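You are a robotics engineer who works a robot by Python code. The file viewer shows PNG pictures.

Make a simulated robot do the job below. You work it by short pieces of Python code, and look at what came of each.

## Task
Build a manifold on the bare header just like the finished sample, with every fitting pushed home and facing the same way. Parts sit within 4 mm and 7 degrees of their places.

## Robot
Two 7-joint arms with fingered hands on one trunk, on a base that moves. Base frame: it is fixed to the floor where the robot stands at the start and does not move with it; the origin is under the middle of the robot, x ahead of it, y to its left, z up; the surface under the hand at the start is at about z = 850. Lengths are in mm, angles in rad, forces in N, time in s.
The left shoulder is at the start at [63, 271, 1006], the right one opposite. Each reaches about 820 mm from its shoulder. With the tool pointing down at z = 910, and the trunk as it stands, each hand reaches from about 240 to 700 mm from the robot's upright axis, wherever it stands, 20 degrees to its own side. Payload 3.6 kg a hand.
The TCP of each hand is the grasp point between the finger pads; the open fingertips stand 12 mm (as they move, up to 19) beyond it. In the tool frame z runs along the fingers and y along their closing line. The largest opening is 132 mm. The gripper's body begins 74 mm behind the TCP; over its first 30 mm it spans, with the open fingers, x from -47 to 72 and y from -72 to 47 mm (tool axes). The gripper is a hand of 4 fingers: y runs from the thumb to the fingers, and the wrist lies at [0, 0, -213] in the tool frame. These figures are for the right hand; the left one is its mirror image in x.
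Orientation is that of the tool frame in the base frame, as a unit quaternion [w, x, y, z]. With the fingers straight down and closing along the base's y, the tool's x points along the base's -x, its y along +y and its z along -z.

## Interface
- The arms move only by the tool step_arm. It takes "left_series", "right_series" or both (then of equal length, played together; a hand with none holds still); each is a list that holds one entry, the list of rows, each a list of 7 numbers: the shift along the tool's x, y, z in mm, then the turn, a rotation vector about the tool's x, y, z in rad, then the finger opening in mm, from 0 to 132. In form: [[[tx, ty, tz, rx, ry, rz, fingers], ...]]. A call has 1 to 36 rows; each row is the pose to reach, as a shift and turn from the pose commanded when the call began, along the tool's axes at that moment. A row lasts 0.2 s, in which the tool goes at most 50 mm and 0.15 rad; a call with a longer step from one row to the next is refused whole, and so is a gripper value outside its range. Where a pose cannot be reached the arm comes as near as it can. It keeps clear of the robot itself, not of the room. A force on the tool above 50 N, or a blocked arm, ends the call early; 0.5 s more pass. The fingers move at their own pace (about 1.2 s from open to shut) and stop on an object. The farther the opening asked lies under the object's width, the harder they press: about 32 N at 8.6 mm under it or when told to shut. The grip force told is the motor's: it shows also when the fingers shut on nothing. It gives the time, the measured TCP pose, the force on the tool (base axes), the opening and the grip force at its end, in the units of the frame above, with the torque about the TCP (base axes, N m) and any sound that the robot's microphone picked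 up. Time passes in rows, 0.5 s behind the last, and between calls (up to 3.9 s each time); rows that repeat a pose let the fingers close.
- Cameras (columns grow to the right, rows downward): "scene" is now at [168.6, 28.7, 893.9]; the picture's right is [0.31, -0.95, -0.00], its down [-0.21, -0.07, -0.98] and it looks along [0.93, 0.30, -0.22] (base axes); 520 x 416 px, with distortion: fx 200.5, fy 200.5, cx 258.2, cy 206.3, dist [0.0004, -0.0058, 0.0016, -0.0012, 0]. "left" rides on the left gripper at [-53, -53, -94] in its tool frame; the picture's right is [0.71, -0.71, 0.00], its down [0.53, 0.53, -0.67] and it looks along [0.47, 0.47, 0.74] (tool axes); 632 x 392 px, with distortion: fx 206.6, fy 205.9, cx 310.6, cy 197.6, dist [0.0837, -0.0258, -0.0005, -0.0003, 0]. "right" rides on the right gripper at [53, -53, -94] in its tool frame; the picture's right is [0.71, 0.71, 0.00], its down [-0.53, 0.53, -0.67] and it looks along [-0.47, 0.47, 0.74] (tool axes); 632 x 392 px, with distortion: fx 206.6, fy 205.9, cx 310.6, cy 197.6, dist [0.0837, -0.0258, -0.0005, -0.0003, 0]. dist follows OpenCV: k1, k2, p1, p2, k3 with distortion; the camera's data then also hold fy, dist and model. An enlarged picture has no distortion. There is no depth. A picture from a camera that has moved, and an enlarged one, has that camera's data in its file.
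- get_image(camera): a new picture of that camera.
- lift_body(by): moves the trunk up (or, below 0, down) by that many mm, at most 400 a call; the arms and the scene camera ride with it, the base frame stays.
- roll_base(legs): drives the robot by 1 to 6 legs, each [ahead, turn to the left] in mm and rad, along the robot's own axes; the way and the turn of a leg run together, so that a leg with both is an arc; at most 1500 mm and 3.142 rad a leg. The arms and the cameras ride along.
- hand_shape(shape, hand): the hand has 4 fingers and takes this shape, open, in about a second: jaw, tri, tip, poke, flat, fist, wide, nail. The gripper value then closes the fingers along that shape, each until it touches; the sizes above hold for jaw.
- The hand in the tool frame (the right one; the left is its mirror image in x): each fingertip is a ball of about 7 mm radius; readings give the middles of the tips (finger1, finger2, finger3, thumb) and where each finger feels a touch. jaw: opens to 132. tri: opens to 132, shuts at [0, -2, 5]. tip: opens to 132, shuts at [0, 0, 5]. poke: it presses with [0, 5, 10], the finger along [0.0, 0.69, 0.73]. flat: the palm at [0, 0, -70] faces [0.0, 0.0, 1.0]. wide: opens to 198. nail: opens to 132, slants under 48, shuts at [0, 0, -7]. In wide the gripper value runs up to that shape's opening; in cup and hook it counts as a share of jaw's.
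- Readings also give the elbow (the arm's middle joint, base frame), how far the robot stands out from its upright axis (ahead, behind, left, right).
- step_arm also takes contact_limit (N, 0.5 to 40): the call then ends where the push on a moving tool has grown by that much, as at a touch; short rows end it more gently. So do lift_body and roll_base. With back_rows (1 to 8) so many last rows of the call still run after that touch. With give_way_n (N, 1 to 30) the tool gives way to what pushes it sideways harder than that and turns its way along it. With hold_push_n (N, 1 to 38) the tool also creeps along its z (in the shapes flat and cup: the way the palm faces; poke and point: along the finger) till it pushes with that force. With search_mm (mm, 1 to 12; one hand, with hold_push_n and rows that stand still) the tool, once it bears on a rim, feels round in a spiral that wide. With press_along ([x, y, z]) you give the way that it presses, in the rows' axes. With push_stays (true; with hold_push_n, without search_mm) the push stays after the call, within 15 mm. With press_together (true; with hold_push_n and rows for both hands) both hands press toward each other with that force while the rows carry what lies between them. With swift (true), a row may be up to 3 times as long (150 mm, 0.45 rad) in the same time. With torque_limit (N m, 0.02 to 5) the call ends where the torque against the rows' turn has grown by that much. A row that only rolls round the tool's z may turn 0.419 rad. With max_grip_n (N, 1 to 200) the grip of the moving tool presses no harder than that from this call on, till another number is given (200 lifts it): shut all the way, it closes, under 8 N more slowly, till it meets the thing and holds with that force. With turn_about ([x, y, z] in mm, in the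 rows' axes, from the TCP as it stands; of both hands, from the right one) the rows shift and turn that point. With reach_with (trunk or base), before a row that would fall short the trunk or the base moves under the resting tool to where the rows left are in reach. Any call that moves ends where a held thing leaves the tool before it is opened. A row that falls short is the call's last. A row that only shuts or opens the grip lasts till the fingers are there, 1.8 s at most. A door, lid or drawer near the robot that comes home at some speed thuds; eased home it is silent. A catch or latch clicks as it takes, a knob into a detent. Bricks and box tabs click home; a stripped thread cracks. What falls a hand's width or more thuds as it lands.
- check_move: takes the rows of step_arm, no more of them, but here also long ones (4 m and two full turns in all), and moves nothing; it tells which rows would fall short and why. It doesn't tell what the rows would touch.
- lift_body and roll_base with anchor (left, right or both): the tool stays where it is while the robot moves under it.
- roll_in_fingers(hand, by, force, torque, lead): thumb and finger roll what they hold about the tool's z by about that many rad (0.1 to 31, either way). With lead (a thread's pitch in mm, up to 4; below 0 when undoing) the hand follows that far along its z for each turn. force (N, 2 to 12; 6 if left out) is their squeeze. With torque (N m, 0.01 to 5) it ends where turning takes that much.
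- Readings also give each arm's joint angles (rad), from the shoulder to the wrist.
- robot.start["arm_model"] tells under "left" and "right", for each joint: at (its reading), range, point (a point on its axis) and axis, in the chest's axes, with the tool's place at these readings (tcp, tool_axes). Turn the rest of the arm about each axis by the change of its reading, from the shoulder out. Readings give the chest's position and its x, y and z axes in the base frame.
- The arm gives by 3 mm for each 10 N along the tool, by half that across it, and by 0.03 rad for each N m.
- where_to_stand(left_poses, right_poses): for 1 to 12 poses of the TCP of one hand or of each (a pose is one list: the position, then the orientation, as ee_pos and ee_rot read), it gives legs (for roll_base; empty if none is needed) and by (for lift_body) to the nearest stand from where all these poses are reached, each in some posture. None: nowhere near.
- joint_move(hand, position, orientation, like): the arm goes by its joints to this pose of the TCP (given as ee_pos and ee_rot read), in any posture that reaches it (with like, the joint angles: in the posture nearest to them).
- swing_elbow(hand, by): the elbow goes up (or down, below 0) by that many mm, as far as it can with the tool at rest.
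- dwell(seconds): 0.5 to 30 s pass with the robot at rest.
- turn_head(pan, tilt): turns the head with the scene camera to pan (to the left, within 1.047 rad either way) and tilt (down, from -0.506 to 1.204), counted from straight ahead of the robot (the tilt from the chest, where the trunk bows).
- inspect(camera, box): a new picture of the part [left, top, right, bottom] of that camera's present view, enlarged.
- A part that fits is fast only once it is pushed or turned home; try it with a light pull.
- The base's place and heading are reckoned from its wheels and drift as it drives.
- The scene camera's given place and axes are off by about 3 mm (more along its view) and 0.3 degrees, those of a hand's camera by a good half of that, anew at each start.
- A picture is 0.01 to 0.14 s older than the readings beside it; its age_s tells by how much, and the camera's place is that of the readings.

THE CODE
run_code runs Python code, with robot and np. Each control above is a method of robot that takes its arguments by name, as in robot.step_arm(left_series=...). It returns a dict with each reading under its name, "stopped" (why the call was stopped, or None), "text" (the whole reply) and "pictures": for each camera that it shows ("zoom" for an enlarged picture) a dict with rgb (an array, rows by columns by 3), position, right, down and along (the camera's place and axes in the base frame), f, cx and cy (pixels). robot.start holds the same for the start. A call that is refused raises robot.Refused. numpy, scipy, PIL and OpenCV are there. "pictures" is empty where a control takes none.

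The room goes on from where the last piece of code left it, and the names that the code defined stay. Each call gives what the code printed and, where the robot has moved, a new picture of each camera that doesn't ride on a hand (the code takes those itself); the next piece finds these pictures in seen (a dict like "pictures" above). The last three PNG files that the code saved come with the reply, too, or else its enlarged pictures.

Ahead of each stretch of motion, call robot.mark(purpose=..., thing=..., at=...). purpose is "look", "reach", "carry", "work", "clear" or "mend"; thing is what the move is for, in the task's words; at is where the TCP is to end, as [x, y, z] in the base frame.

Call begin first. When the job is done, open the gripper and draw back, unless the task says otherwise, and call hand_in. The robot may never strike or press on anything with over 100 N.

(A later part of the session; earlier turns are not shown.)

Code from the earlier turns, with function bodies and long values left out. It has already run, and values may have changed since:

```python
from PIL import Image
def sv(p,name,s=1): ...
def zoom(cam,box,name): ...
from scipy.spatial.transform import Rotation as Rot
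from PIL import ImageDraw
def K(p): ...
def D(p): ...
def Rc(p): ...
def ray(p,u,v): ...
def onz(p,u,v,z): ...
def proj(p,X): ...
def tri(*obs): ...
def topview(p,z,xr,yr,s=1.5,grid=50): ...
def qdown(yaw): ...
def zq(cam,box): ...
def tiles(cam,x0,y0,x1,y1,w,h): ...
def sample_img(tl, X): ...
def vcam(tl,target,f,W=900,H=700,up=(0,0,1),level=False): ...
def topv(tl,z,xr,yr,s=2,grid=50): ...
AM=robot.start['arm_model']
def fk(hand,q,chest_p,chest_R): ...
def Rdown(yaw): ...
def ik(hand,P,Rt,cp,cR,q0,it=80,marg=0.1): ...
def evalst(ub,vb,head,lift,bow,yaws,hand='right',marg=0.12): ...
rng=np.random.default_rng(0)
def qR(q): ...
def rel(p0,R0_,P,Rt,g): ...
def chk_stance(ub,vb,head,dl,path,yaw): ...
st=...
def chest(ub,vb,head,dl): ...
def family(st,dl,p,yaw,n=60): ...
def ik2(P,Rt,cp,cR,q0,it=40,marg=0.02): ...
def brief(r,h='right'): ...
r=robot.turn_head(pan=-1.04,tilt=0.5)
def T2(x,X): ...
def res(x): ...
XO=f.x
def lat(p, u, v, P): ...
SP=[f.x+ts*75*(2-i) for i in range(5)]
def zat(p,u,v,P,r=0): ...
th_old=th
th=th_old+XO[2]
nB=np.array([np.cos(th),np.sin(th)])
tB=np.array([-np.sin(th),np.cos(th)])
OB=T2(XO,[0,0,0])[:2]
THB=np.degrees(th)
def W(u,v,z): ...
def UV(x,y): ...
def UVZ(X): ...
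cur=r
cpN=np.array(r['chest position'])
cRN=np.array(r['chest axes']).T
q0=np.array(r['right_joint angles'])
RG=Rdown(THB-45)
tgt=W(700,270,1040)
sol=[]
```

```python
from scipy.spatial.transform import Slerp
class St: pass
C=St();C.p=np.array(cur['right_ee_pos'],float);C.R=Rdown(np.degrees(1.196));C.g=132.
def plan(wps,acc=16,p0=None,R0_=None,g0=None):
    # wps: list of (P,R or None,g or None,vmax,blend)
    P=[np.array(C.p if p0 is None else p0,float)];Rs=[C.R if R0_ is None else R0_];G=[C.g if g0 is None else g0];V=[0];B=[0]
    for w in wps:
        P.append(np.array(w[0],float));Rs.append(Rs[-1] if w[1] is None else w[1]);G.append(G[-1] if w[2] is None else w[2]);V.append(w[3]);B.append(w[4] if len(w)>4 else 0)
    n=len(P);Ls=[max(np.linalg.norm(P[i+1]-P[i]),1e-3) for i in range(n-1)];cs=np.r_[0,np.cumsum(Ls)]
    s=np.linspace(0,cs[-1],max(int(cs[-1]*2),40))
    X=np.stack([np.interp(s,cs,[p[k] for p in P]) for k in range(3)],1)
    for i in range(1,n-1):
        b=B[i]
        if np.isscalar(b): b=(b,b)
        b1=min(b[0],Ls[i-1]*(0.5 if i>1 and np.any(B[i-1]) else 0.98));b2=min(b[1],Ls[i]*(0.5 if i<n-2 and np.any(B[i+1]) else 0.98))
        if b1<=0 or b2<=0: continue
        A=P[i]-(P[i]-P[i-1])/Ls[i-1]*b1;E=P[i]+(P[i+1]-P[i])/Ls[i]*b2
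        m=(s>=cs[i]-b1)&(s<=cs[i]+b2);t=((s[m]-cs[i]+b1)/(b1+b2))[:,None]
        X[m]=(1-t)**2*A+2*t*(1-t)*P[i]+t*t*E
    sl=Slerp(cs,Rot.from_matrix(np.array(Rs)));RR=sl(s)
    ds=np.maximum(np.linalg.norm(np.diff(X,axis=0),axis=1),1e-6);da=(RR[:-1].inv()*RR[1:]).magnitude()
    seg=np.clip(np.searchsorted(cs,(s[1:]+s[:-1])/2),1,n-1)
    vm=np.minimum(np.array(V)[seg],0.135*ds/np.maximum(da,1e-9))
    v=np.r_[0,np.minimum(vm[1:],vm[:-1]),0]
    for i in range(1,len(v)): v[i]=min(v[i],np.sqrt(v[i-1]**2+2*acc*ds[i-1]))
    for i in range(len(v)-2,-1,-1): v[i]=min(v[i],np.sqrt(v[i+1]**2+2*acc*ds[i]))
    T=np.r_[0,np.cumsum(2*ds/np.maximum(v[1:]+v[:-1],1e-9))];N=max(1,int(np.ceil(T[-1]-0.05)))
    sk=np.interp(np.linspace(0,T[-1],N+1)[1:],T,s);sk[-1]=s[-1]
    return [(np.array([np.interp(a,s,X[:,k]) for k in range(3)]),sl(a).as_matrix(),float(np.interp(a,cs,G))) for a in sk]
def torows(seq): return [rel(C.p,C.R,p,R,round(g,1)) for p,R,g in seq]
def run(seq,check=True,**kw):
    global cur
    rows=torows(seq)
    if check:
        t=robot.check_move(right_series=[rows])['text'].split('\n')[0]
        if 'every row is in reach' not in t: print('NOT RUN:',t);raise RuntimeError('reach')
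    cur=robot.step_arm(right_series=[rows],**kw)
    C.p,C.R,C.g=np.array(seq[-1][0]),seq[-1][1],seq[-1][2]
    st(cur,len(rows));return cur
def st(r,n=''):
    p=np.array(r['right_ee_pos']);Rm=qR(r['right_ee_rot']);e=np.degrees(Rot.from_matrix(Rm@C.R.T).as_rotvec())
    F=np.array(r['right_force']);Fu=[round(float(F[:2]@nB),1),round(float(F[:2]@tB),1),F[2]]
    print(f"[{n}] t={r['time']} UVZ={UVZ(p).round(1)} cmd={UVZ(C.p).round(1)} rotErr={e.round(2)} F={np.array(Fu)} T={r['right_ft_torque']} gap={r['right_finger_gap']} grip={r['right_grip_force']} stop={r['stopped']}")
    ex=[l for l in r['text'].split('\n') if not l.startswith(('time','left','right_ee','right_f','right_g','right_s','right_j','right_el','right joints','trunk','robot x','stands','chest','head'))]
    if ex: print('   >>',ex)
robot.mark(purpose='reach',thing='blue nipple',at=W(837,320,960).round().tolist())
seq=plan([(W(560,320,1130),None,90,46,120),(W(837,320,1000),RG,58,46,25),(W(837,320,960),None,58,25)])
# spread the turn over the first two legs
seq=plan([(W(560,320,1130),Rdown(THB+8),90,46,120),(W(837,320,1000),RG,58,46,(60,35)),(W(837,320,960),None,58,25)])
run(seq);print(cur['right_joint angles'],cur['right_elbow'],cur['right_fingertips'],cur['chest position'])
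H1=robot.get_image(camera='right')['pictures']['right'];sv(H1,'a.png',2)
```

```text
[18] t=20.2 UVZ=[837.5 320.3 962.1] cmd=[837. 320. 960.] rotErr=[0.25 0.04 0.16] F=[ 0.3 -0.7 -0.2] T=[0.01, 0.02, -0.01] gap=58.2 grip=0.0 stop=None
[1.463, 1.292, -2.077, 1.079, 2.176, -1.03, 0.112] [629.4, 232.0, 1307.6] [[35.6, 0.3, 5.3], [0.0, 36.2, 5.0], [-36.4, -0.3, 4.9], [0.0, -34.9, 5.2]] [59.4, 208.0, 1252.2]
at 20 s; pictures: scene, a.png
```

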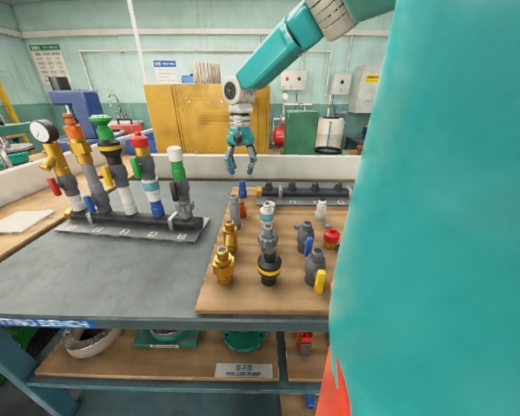

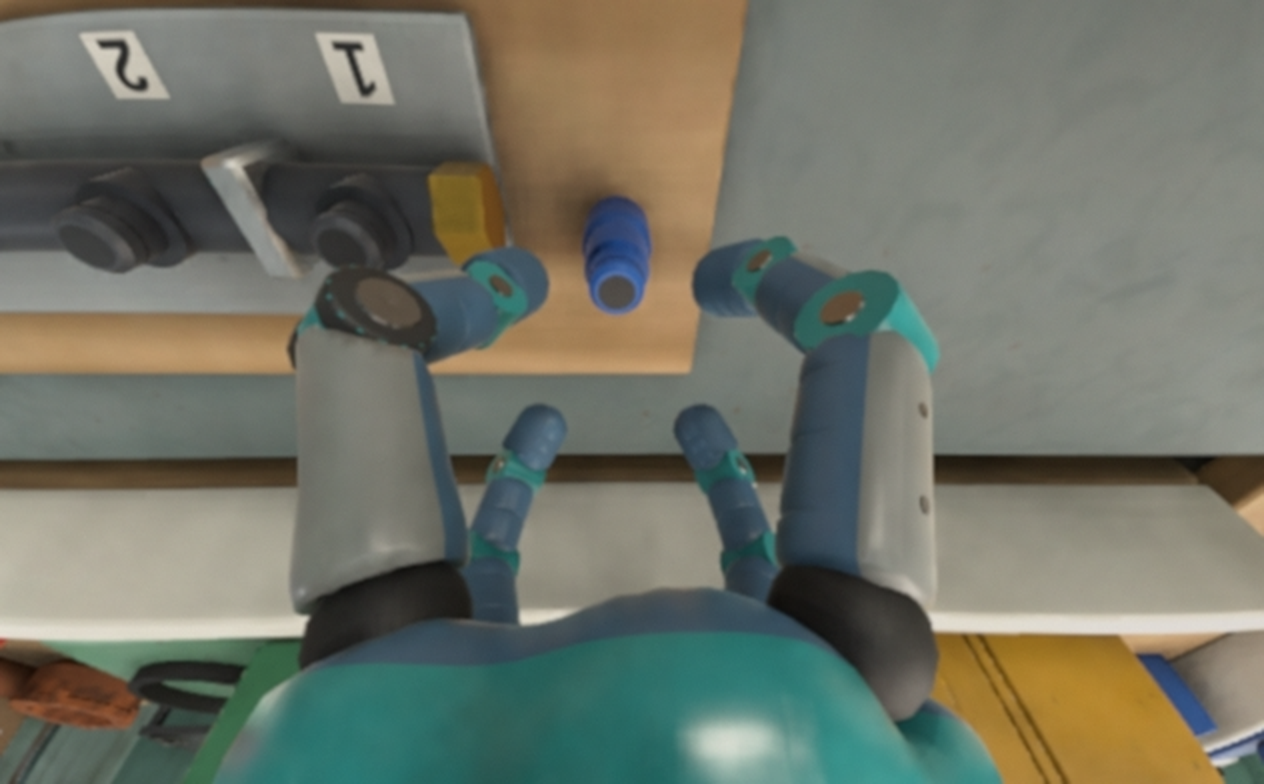

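```python
from scipy.ndimage import map_coordinates,gaussian_filter
from scipy.optimize import minimize
def snap(): return robot.get_image(camera='right')['pictures']['right']
def look(H,X,w=106,cam='right'):
    a,b=proj(H,X)[0];hh,ww=H['rgb'].shape[:2];h=w*hh/ww
    x0=np.clip(a-w/2,0,ww-w);y0=np.clip(b-h/2,0,hh-h)
    return zq(cam,[x0,y0,x0+w,y0+h])
def Wn(u,v,z): 
    u,v,z=np.broadcast_arrays(u,v,z)
    return np.stack([OB[0]+u*nB[0]+v*tB[0],OB[1]+u*nB[1]+v*tB[1],z*1.0],-1)
def pview(tl,u,v,z,half=20,s=10,circ=(),label=''):
    g=(np.arange(2*half*s)-half*s+0.5)/s
    Vv,Uu=np.meshgrid(v-g,u-g)
    im=Image.fromarray(sample_img(tl,Wn(Uu,Vv,z)));d=ImageDraw.Draw(im);c=half*s-0.5
    for (cu,cv,r) in circ:
        for a in np.arange(0,2*np.pi,np.pi/18):
            x=c-(cv+r*np.sin(a)-v)*s;y=c-(cu+r*np.cos(a)-u)*s;d.ellipse([x-1,y-1,x+1,y+1],fill='magenta')
    d.line([(c-6,c),(c+6,c)],fill='cyan');d.line([(c,c-6),(c,c+6)],fill='cyan');d.text((3,3),label,fill='yellow')
    return im
def hcat(ims,name,cols=None):
    cols=cols or len(ims);w=max(i.width for i in ims);h=max(i.height for i in ims)
    o=Image.new('RGB',(w*cols,h*((len(ims)+cols-1)//cols)))
    for k,i in enumerate(ims): o.paste(i,((k%cols)*w,(k//cols)*h))
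    o.save(name)
def circfit(p,u,v,z,r,a0=-180,a1=180,search=4,fitr=True,rtol=0.8):
    img=gaussian_filter(np.sqrt(np.asarray(p['rgb'],float)),(1,1,0));a=np.radians(np.linspace(a0,a1,60))
    def score(x):
        vals=[]
        for dr in (-0.3,0.3):
            uv=proj(p,Wn(x[0]+(x[2]+dr)*np.cos(a),x[1]+(x[2]+dr)*np.sin(a),z))
            vals.append(np.stack([map_coordinates(img[...,k],[uv[:,1],uv[:,0]],order=1,mode='nearest') for k in range(3)],1))
        return -np.sqrt(np.linalg.norm(vals[1]-vals[0],axis=1)).mean()
    g=np.arange(-search,search+.01,0.4)
    best=min(((score([u+i,v+j,r]),u+i,v+j) for i in g for j in g))
    if fitr:
        o=minimize(lambda x:score(x)+max(0,abs(x[2]-r)-rtol),[best[1],best[2],r],method='Nelder-Mead',options=dict(xatol=0.02,fatol=1e-4,initial_simplex=np.array([best[1],best[2],r])+np.vstack([np.zeros(3),0.3*np.eye(3)])));x=o.x
    else:
        o=minimize(lambda x:score([*x,r]),best[1:],method='Nelder-Mead',options=dict(xatol=0.02,fatol=1e-4,initial_simplex=np.array(best[1:])+np.vstack([np.zeros(2),0.3*np.eye(2)])));x=np.r_[o.x,r]
    return x.round(2),round(-o.fun,2)
zB=look(H1,W(837,320,905));z1=look(H1,W(820,232,912));z2=look(H1,W(820,157,912));z3=look(H1,W(820,82,912))
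fB=circfit(zB,837,320,917,6.5);print(fB)
hcat([pview([zB],837,320,917,circ=[fB[0]],label='Bn'),pview([z1],820,232,918,label='p1'),pview([z2],820,157,918,label='p2')],'a.png')
sv(zB,'b.png',1.5)
sv(look(seen['scene'],W(837,300,945),88,'scene'),'c.png',2)
```

```text
(array([837.3 , 319.05,   6.91]), np.float64(2.13))
at 20 s; pictures: a.png, b.png, c.png
```

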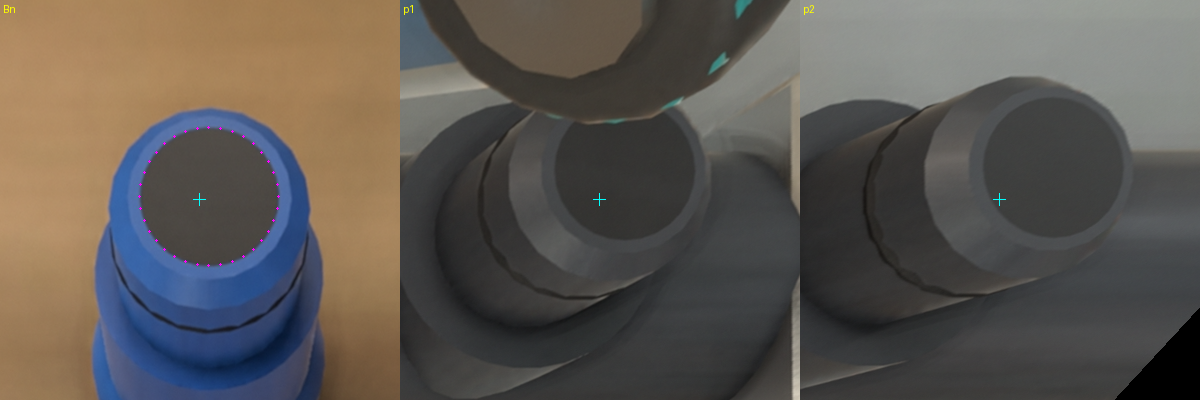

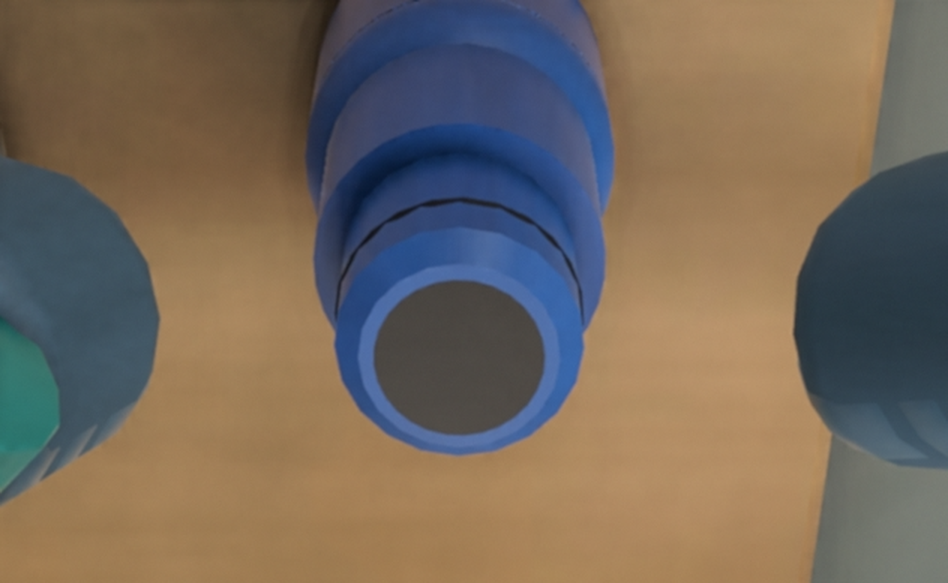

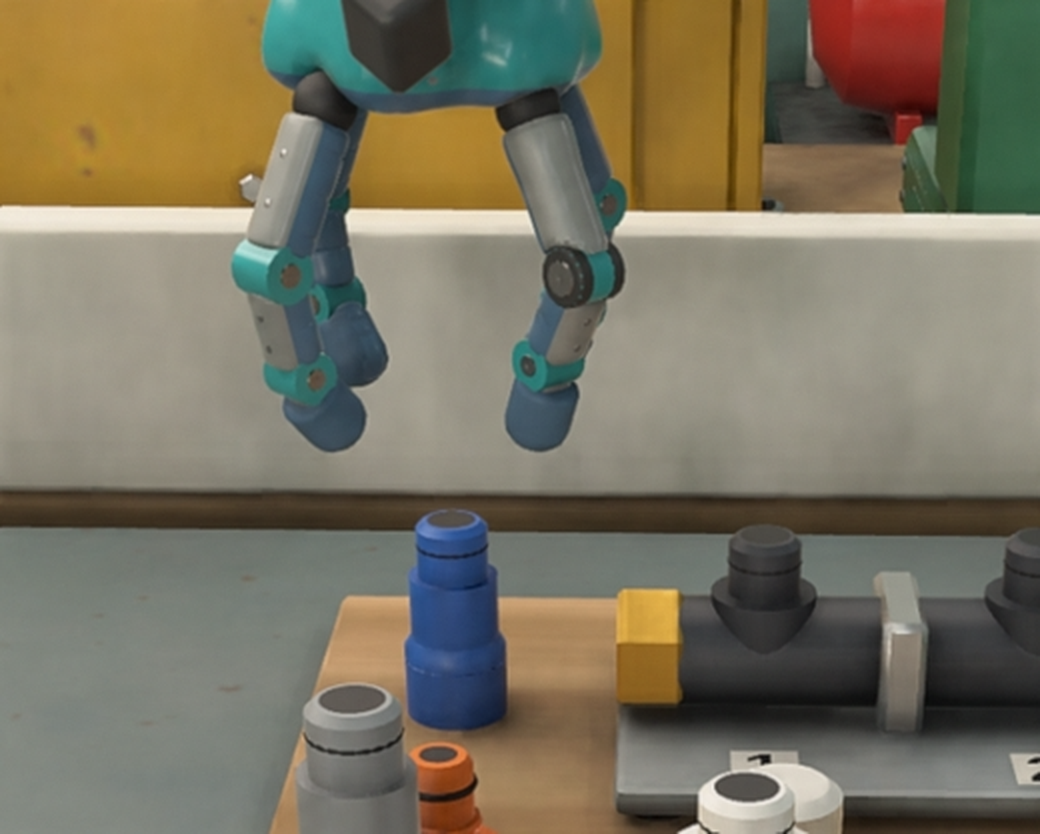

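```python
OBS=[]
def addobs(name,p,fit,z):
    uv=proj(p,W(fit[0],fit[1],z))[0];OBS.append((name,{k:v for k,v in p.items() if k!='rgb'},uv,fit[2],z))
addobs('Bn',zB,fB[0],917)
f1=circfit(z1,822.8,229.5,918,7,a0=50,a1=310,search=1.5);f2=circfit(z2,823.2,151.5,918,7,search=1.5);print(f1,f2)
addobs('p1',z1,f1[0],918);addobs('p2',z2,f2[0],918)
robot.mark(purpose='reach',thing='blue nipple',at=W(837,319,893).round().tolist())
run(plan([(W(836.8,318.8,892),None,44,30)]))
H2=snap();zB2=look(H2,W(837,320,910));f=circfit(zB2,837,319,917,6.9);print(f);addobs('Bn',zB2,f[0],917)
print(tri(*[(o[1],*o[2]) for o in OBS if o[0]=='Bn']),UVZ(tri(*[(o[1],*o[2]) for o in OBS if o[0]=='Bn'])[0]))
z1b=look(H2,W(820,232,918));z2b=look(H2,W(820,157,918))
hcat([pview([zB2],837,320,917,circ=[f[0]],label='Bn'),pview([z1b],820,232,918,label='p1'),pview([z2b],820,157,918,label='p2')],'a.png')
sv(H2,'b.png',2)
```

```text
(array([822.98, 229.52,   7.01]), np.float64(1.42)) (array([823.25, 151.66,   7.01]), np.float64(1.28))
[5] t=21.5 UVZ=[836.7 321.3 891.9] cmd=[836.8 318.8 892. ] rotErr=[0.25 0.04 0.3 ] F=[0.2 0.2 0. ] T=[-0.01, 0.05, -0.01] gap=44.3 grip=0.2 stop=None
(array([840.17, 318.31,   7.07]), np.float64(1.94))
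(array([776.7, 439.3, 921.8]), [0.3, 0.3]) [834.68615224 318.70831642 921.8       ]
at 22 s; pictures: scene, a.png, b.png
```

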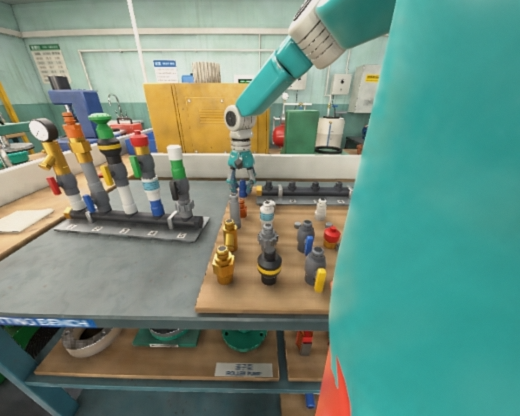

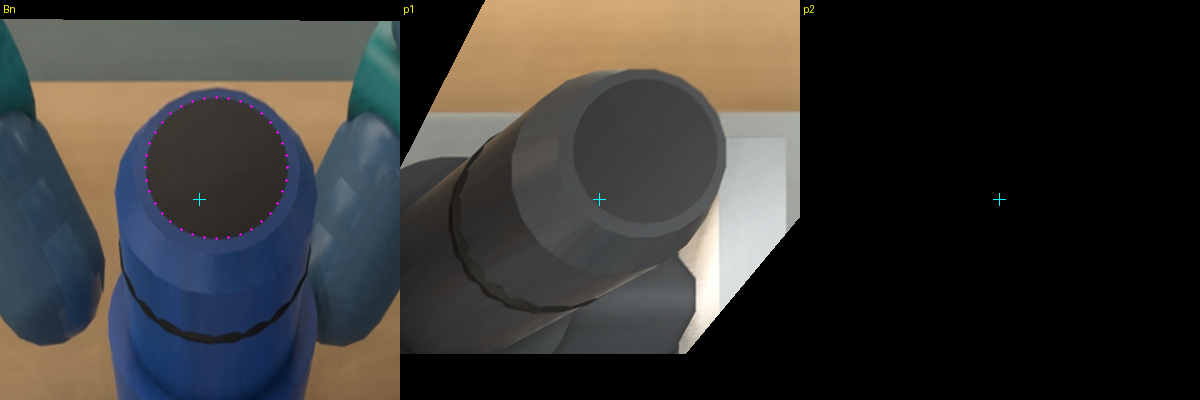

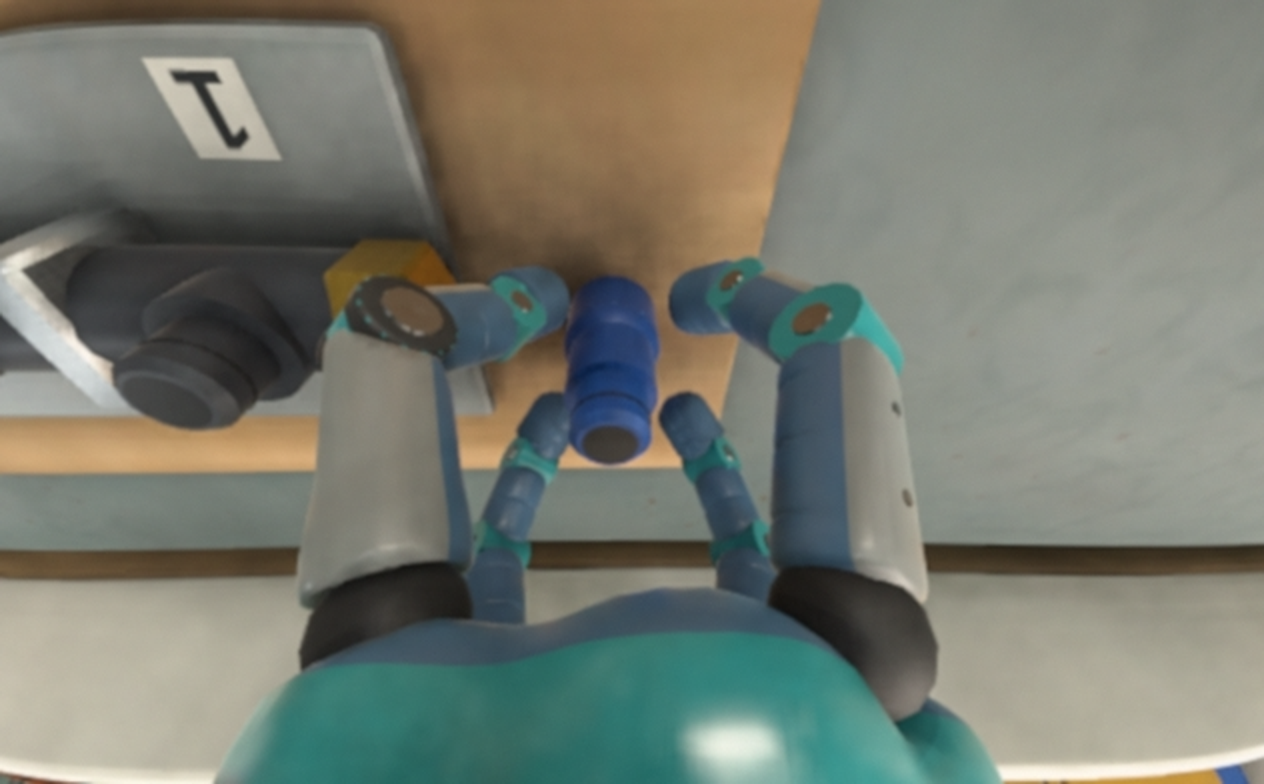

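```python
f1b=circfit(z1b,824.8,227.3,918,7.2,search=1.5);print(f1b);addobs('p1',z1b,f1b[0],918)
print(UVZ(tri(*[(o[1],*o[2]) for o in OBS if o[0]=='p1'])[0]))
P=W(836.6,316.6,892)
run([(P,RG,36),(P,RG,14)],check=False);print(cur['right_fingertips']);print(cur['text'])
H3=snap();zB3=look(H3,W(837,320,910));f=circfit(zB3,839,319,917,7.0);print(f)
sv(zB3,'a.png',1.5);sv(look(robot.get_image(camera='scene')['pictures']['scene'],W(837,300,915),88,'scene'),'c.png',2)
```

```text
(array([824.88, 227.46,   7.21]), np.float64(1.29))
[821.79825519 231.65665297 921.2       ]
[2] t=22.8 UVZ=[835.3 318.3 892.3] cmd=[836.6 316.6 892. ] rotErr=[0.25 0.04 0.16] F=[ 0.8  0.2 -0.2] T=[0.0, -0.04, -0.02] gap=23.4 grip=7.8 stop=None
   >> ['right_touch: [[12.7, -1.5, 5.6], [0.8, 12.1, 5.4], [-11.9, -0.2, 5.5], [-0.6, -14.4, 5.5]]']
[[18.2, 0.3, 5.0], [0.2, 16.4, 4.8], [-17.1, -0.1, 5.3], [-0.3, -17.6, 4.3]]
time: 22.8
left_ee_pos: [-96.9, 609.2, 1143.3]
left_ee_rot: [-0.001, -0.563, 0.826, -0.001]
left_force: [0.5, 0.3, 0.3]
left_ft_torque: [-0.01, 0.0, 0.03]
left_finger_gap: 62.7
left_grip_force: 0.0
left_shape: jaw
left_fingertips: [[-38.0, -0.5, 4.7], [-0.7, 38.1, 4.1], [38.5, -0.3, 5.6], [-0.1, -37.8, 4.7]]
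left_joint angles: [2.293, 1.477, -2.122, 2.33, -1.147, 1.225, -0.534]
left_elbow: [-363.7, 540.3, 1442.2]
right_ee_pos: [777.4, 439.0, 892.3]
right_ee_rot: [-0.001, 0.314, 0.949, 0.002]
right_force: [0.8, 0.3, -0.2]
right_ft_torque: [0.0, -0.04, -0.02]
right_finger_gap: 23.4
right_grip_force: 7.8
right_shape: jaw
right_fingertips: [[18.2, 0.3, 5.0], [0.2, 16.4, 4.8], [-17.1, -0.1, 5.3], [-0.3, -17.6, 4.3]]
right_touch: [[12.7, -1.5, 5.6], [0.8, 12.1, 5.4], [-11.9, -0.2, 5.5], [-0.6, -14.4, 5.5]]
right_joint angles: [1.319, 1.19, -2.08, 0.983, 2.248, -0.918, 0.058]
right_elbow: [628.0, 249.3, 1268.3]
right joints allow a turn about the tool's z of: [3.142, -3.142]
trunk travel left (down, up): [-531.0, 145.0]
robot x, y, heading: [62.2, 205.6, 1.196]
stands out: [532.0, 257.0, 589.0, 638.0]
chest position: [58.6, 210.1, 1248.9]
chest axes: [[0.3658, 0.9307, -0.0071], [-0.9307, 0.3658, 0.0], [0.0026, 0.0066, 1.0]]
head pan, tilt: [-1.04, 0.497]
(array([841.84, 319.03,   7.15]), np.float64(1.93))
at 23 s; pictures: scene, a.png, c.png
```

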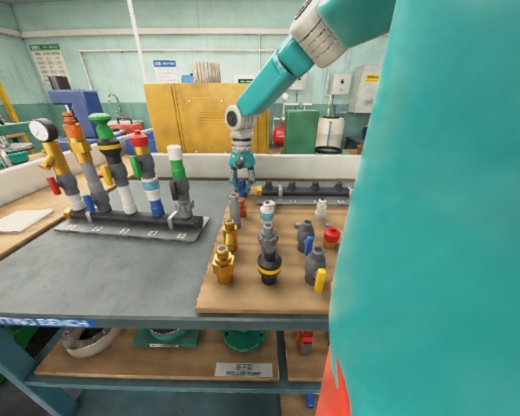

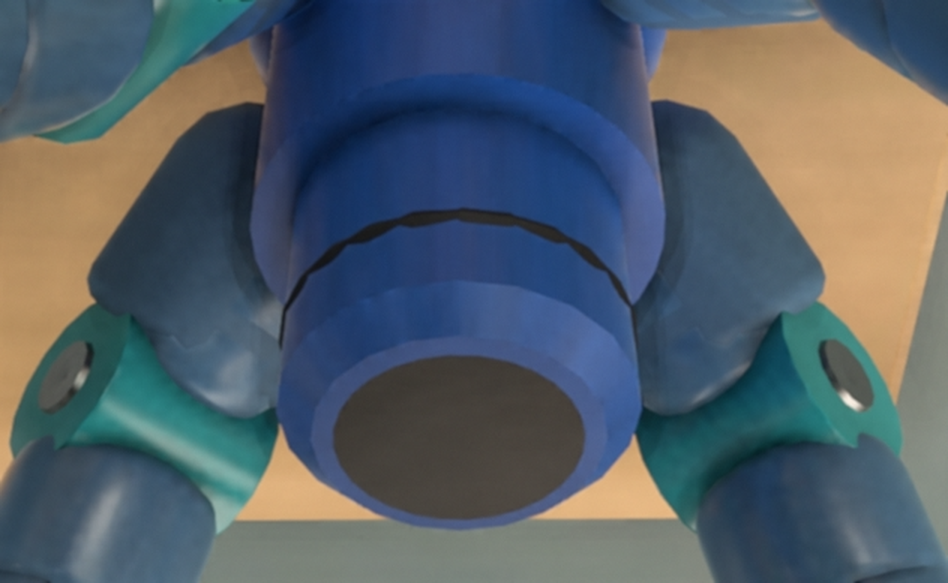

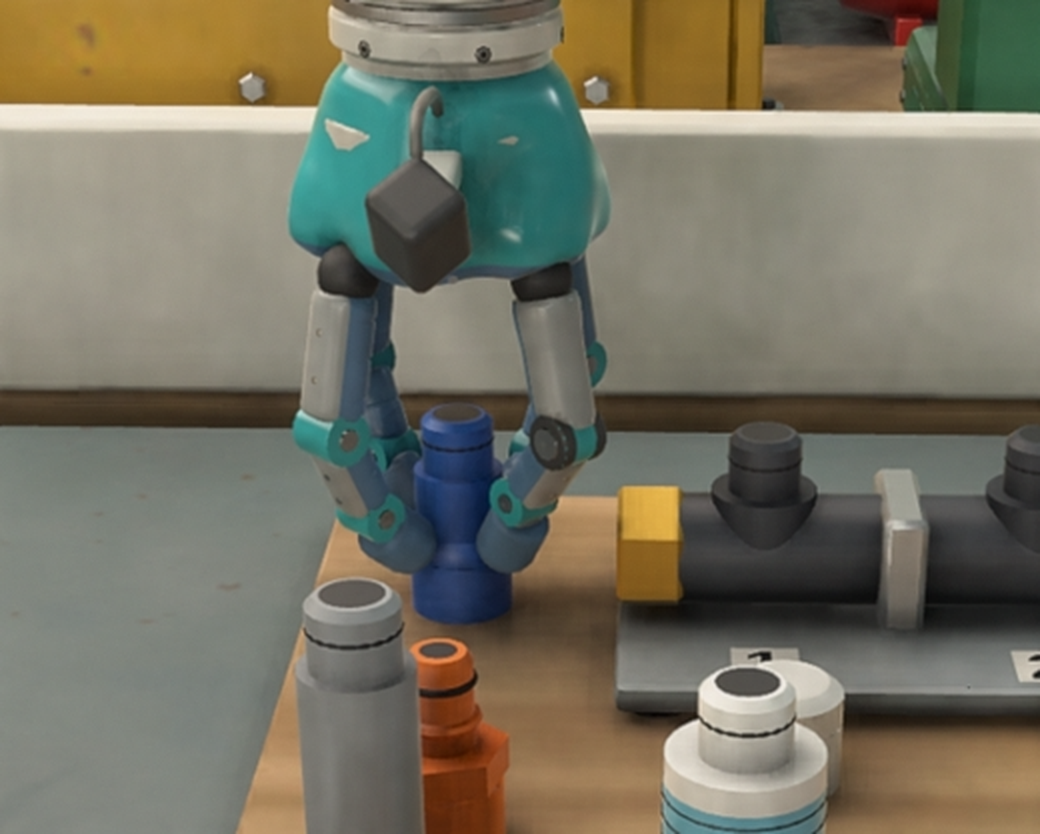

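```python
robot.mark(purpose='carry',thing='blue nipple to port 4',at=W(821.5,4,985).round().tolist())
run(plan([(W(836.6,316.6,985),None,10,35,(45,50)),(W(821.5,4,985),None,10,46)]));print(cur['right_fingertips'])
H4=snap();sv(H4,'b.png',2)
zs={k:look(H4,W(821.5,v,918)) for k,v in [('p3',80),('p4',4),('p5',-72),('p2',156)]}
hcat([pview([zs[k]],821.5,v,920,label=k) for k,v in [('p2',156),('p3',80),('p4',4),('p5',-72)]],'a.png')
zh=look(H4,C.p+[0,0,10]);sv(zh,'c.png',1.5)
```

```text
[12] t=26.1 UVZ=[821.4   5.7 984.2] cmd=[821.5   4.  985. ] rotErr=[0.25 0.04 0.16] F=[-0.5  0.5 -0.2] T=[0.0, -0.02, 0.02] gap=25.2 grip=28.6 stop=None
   >> ['right_touch: [[13.1, -0.7, 7.1], [0.8, 13.5, 6.1], [-13.1, 1.3, 7.0], [0.1, -13.6, 4.0]]']
[[16.5, -0.7, 4.3], [0.0, 16.1, 3.4], [-16.3, -0.7, 3.8], [0.1, -15.8, 3.0]]
at 26 s; pictures: scene, b.png, a.png, c.png
```

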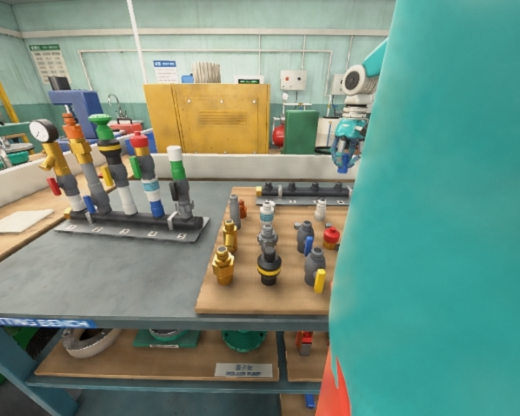

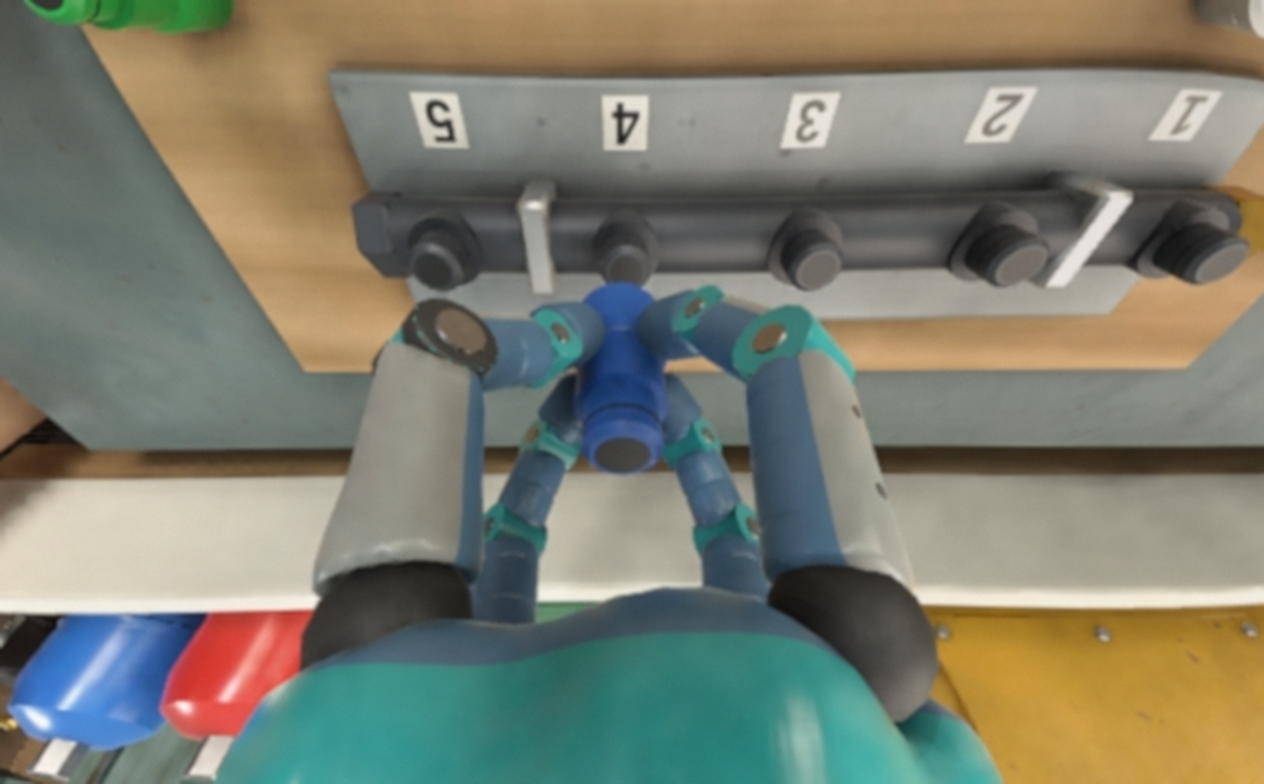

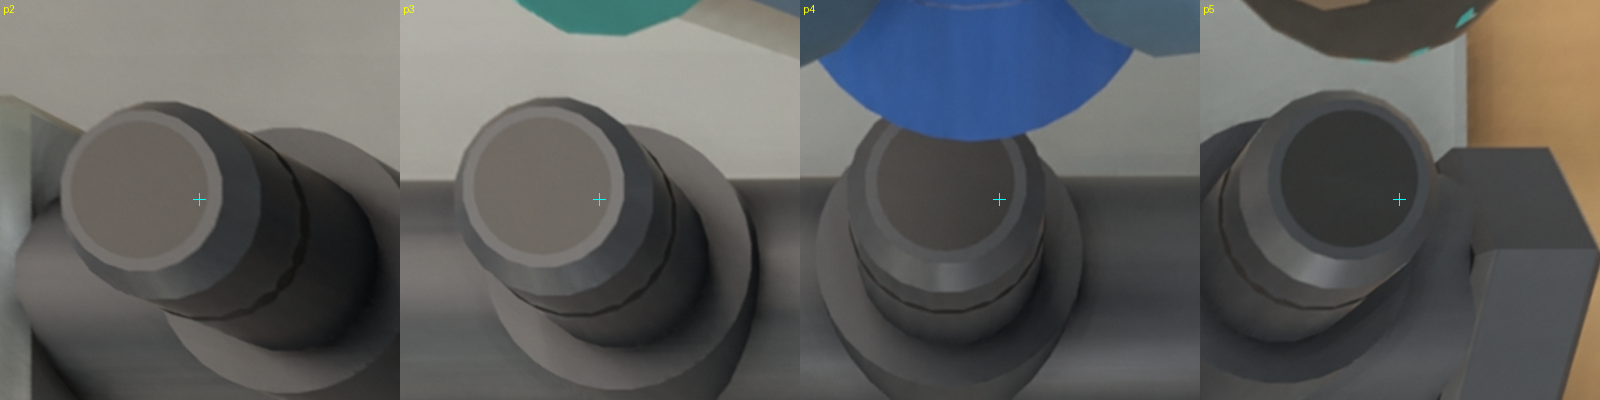

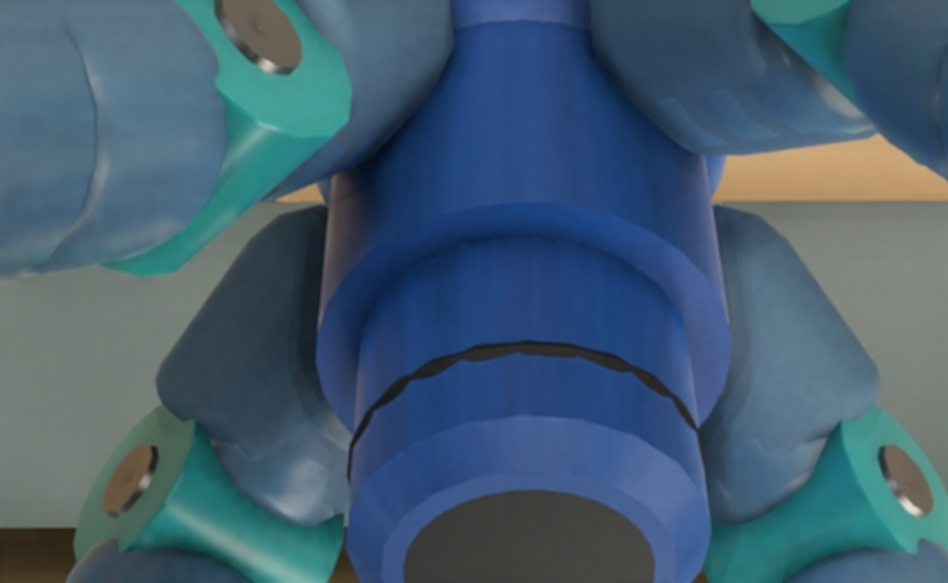

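```python
RB=6.76
def depth_fix(p,fit,z,rtrue):
    o=np.array(p['position']);X=W(fit[0],fit[1],z);return UVZ(o+(X-o)*rtrue/fit[2]).round(2)
for k,v,a in [('p2',160,(-180,180)),('p3',84.5,(-180,180)),('p4',9.4,(60,300)),('p5',-66,(-180,180))]:
    f,s=circfit(zs[k],821.5,v,923,6.76,*a,search=2.5,rtol=0.4);print(k,f,s,depth_fix(zs[k],f,923,RB))
Pm=UVZ(cur['right_ee_pos']);print('tcp',Pm,'cam',UVZ(H4['position']))
zt=look(H4,C.p+[0,0,30]);f,s=circfit(zt,Pm[0]+2,Pm[1],Pm[2]+30,6.76,search=3);top=depth_fix(zt,f,Pm[2]+30,RB);print('held top',f,s,top-Pm)
zb=look(H4,C.p+[0,0,-28]);fb,s=circfit(zb,Pm[0]+1,Pm[1],top[2]-57,14.3,125,235,search=3,fitr=False);print('held bottom',fb,s,fb[:2]-Pm[:2])
fb2,s=circfit(zb,Pm[0]+1,Pm[1],top[2]-57,14.3,115,245,search=3);print(fb2)
fp,s=circfit(zs['p4'],821.5,9.4,908,14.3,90,270,search=2);print('boss',fp)
hcat([pview([zt],Pm[0],Pm[1],Pm[2]+30,circ=[f]),pview([zb],Pm[0],Pm[1],top[2]-57,circ=[fb]),pview([zs['p4']],821.5,9.4,908,circ=[fp])],'a.png')
sv(look(seen['scene'],W(821,7,945),88,'scene'),'c.png',2)
```

```text
p2 [821.1  159.08   6.74] 1.0 [821.32 159.53 922.54]
p3 [821.49  84.24   6.74] 1.08 [821.71  84.47 922.54]
p4 [821.86   9.36   6.75] 1.24 [821.97   9.36 922.77]
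p5 [822.2  -65.53   6.74] 1.42 [822.42 -65.74 922.54]
tcp [821.36319024   5.69402173 984.2       ] cam [ 748.26299646    6.05688408 1077.8       ]
held top [824.59   7.18   6.65] 1.97 [ 4.48680976  1.50597827 28.95      ]
held bottom [823.56   6.58  14.3 ] 2.09 [2.19680976 0.88597827]
[823.36   6.58  14.15]
boss [821.31   9.33  14.32]
at 26 s; pictures: a.png, c.png
```

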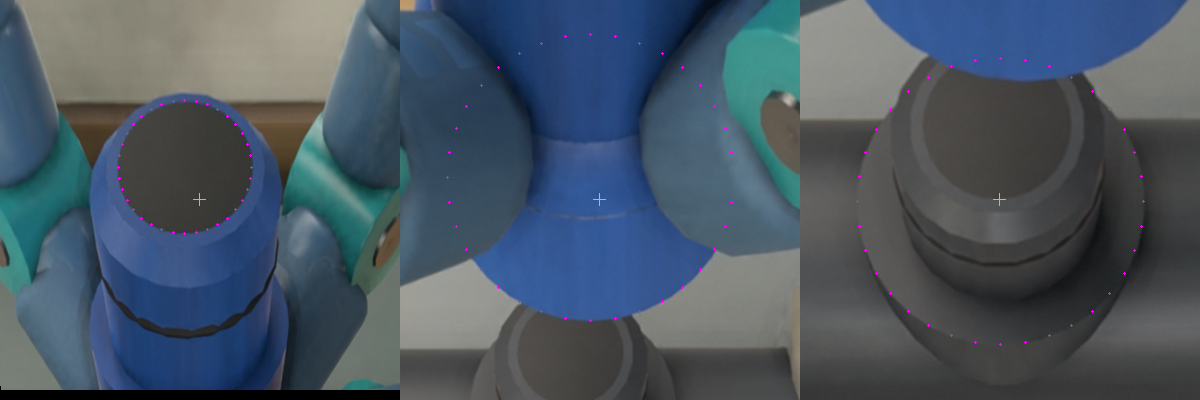

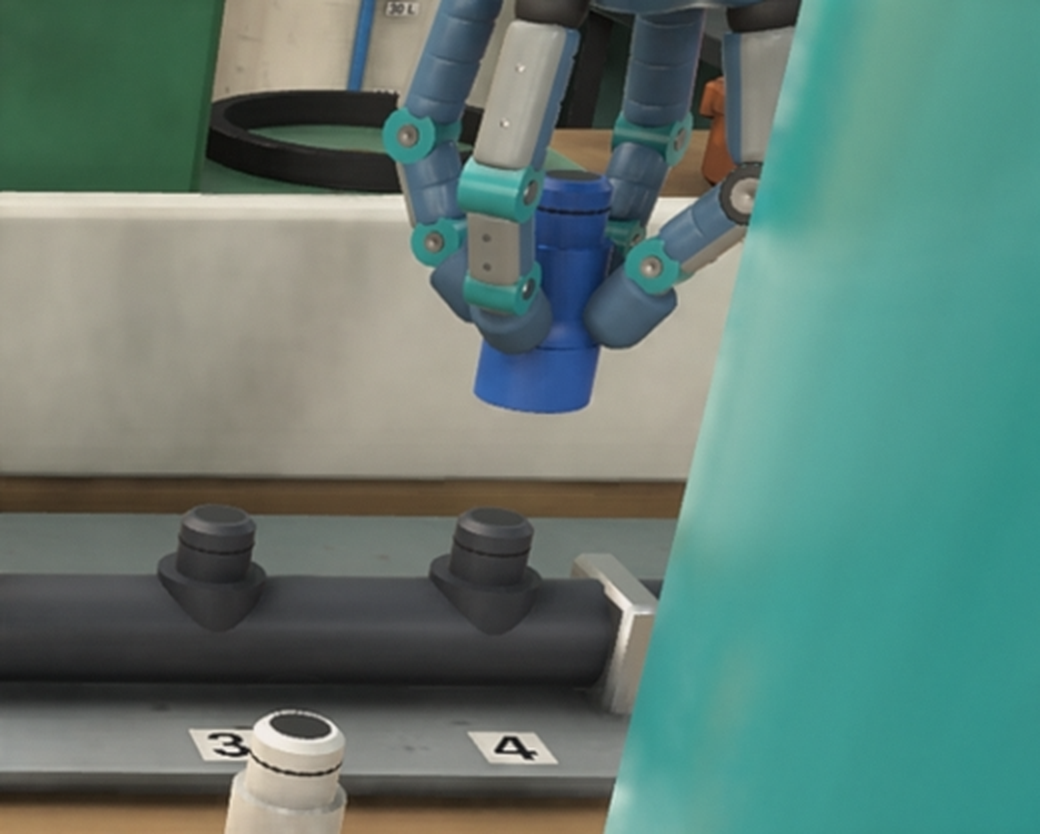

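```python
def dW(du,dv,dz=0): return np.r_[du*nB+dv*tB,dz]
robot.mark(purpose='carry',thing='blue nipple to port 4',at=W(820,7,955).round().tolist())
run(plan([(C.p+dW(-1.7,2.7,-30),None,10,20)]))
H5=snap();Pm=UVZ(cur['right_ee_pos']);print(UVZ(H5['position'])-Pm)
zb=look(H5,C.p+[0,0,-35]);fb,s=circfit(zb,Pm[0]+2,Pm[1]+1,Pm[2]-28,14.3,125,235,search=1.6,fitr=False);print('held bottom',fb,s,fb[:2]-Pm[:2])
fp,s=circfit(zb,821.5,9.4,907.7,14.3,100,260,search=2,fitr=False);print('boss',fp,s)
hcat([pview([zb],Pm[0],Pm[1],Pm[2]-28,circ=[fb]),pview([zb],821.5,9.4,907.7,circ=[fp])],'a.png')
sv(look(robot.get_image(camera='scene')['pictures']['scene'],W(821,7,945),88,'scene'),'c.png',2)
```

```text
[3] t=27.1 UVZ=[819.6   9.2 954.1] cmd=[819.8   6.7 955. ] rotErr=[0.25 0.04 0.16] F=[ 0.3 -0.1  0.4] T=[0.01, 0.03, 0.0] gap=25.2 grip=28.9 stop=None
   >> ['right_touch: [[12.7, -1.2, 7.1], [1.8, 11.6, 6.9], [-12.6, 1.3, 6.6], [-0.5, -12.6, 4.2]]']
[-73.20034933  -0.3299355   93.3       ]
held bottom [821.63   9.1   14.3 ] 2.24 [ 1.98632049 -0.07587222]
boss [821.23   8.69  14.3 ] 1.27
at 27 s; pictures: scene, a.png, c.png
```

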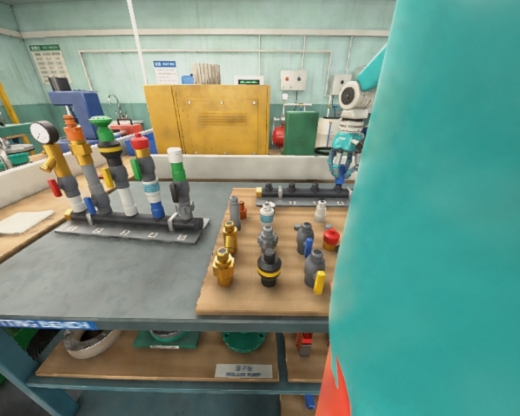

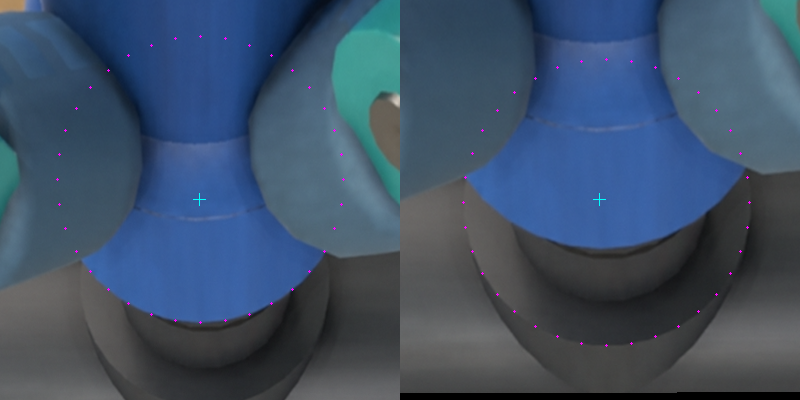

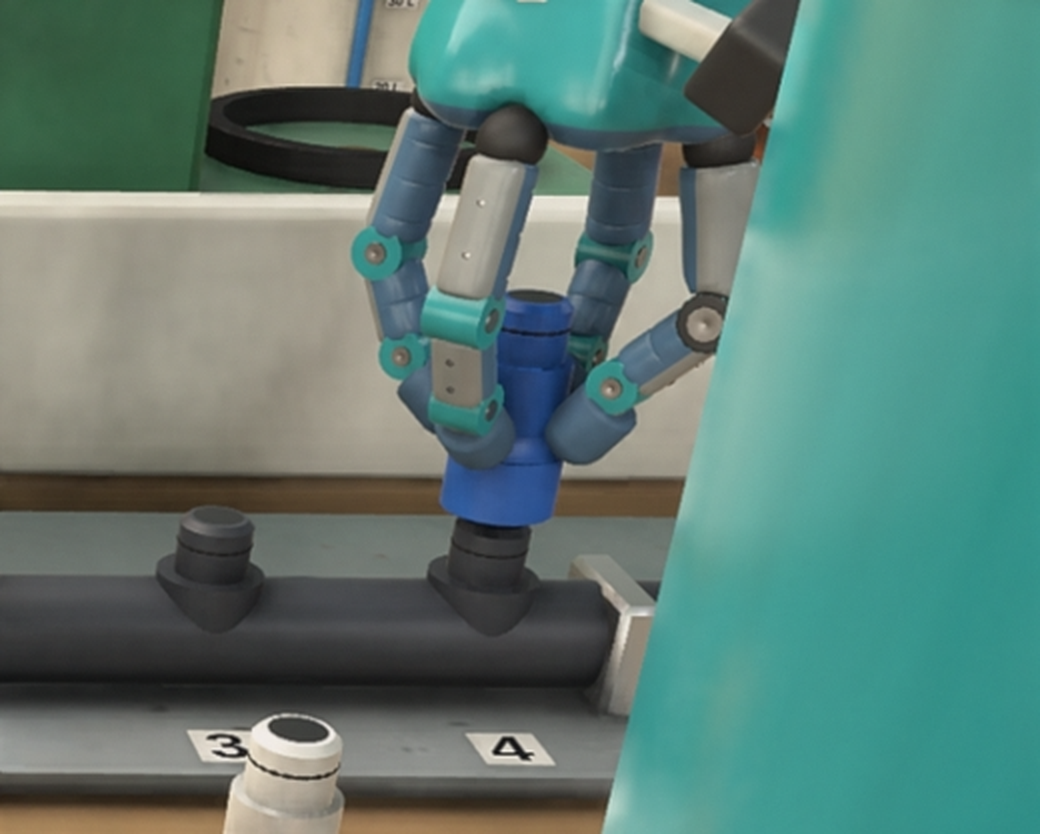

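```python
robot.mark(purpose='work',thing='push blue nipple home on port 4',at=W(820,8,936).round().tolist())
P0=C.p.copy()
run([(P0+dW(-0.2,-0.4,-z),RG,10) for z in (4,8,12,16,19,22,25,28)],check=False,contact_limit=22);print(cur['right_fingertips']);print(cur['text'][:200])
sv(look(robot.get_image(camera='scene')['pictures']['scene'],W(821,7,945),88,'scene'),'c.png',2)
H6=snap();zb=look(H6,W(821,9,905));sv(zb,'a.png',1.5)
```

```text
[8] t=29.2 UVZ=[819.9   8.8 935.2] cmd=[819.6   6.3 927. ] rotErr=[ 0.69 -0.47  0.05] F=[ 0.5 -1.6 20.6] T=[0.08, -0.09, 0.01] gap=25.2 grip=32.1 stop=None
   >> ['right_touch: [[14.4, -1.4, 7.5], [0.7, 12.9, 6.7], [-12.8, 0.6, 8.2], [0.4, -13.4, 3.8]]', 'heard: snap']
[[16.5, -0.7, 4.3], [0.0, 16.1, 3.4], [-16.3, -0.7, 3.8], [0.1, -15.8, 3.0]]
time: 29.2
left_ee_pos: [-98.0, 609.0, 1143.0]
left_ee_rot: [0.0, -0.563, 0.826, -0.001]
left_force: [0.4, -0.5, -0.3]
left_ft_torque: [0.0, 0.0, -0.01]
left_finger_gap: 62.7
left_grip_force: 0.0
left
at 29 s; pictures: scene, c.png, a.png
```

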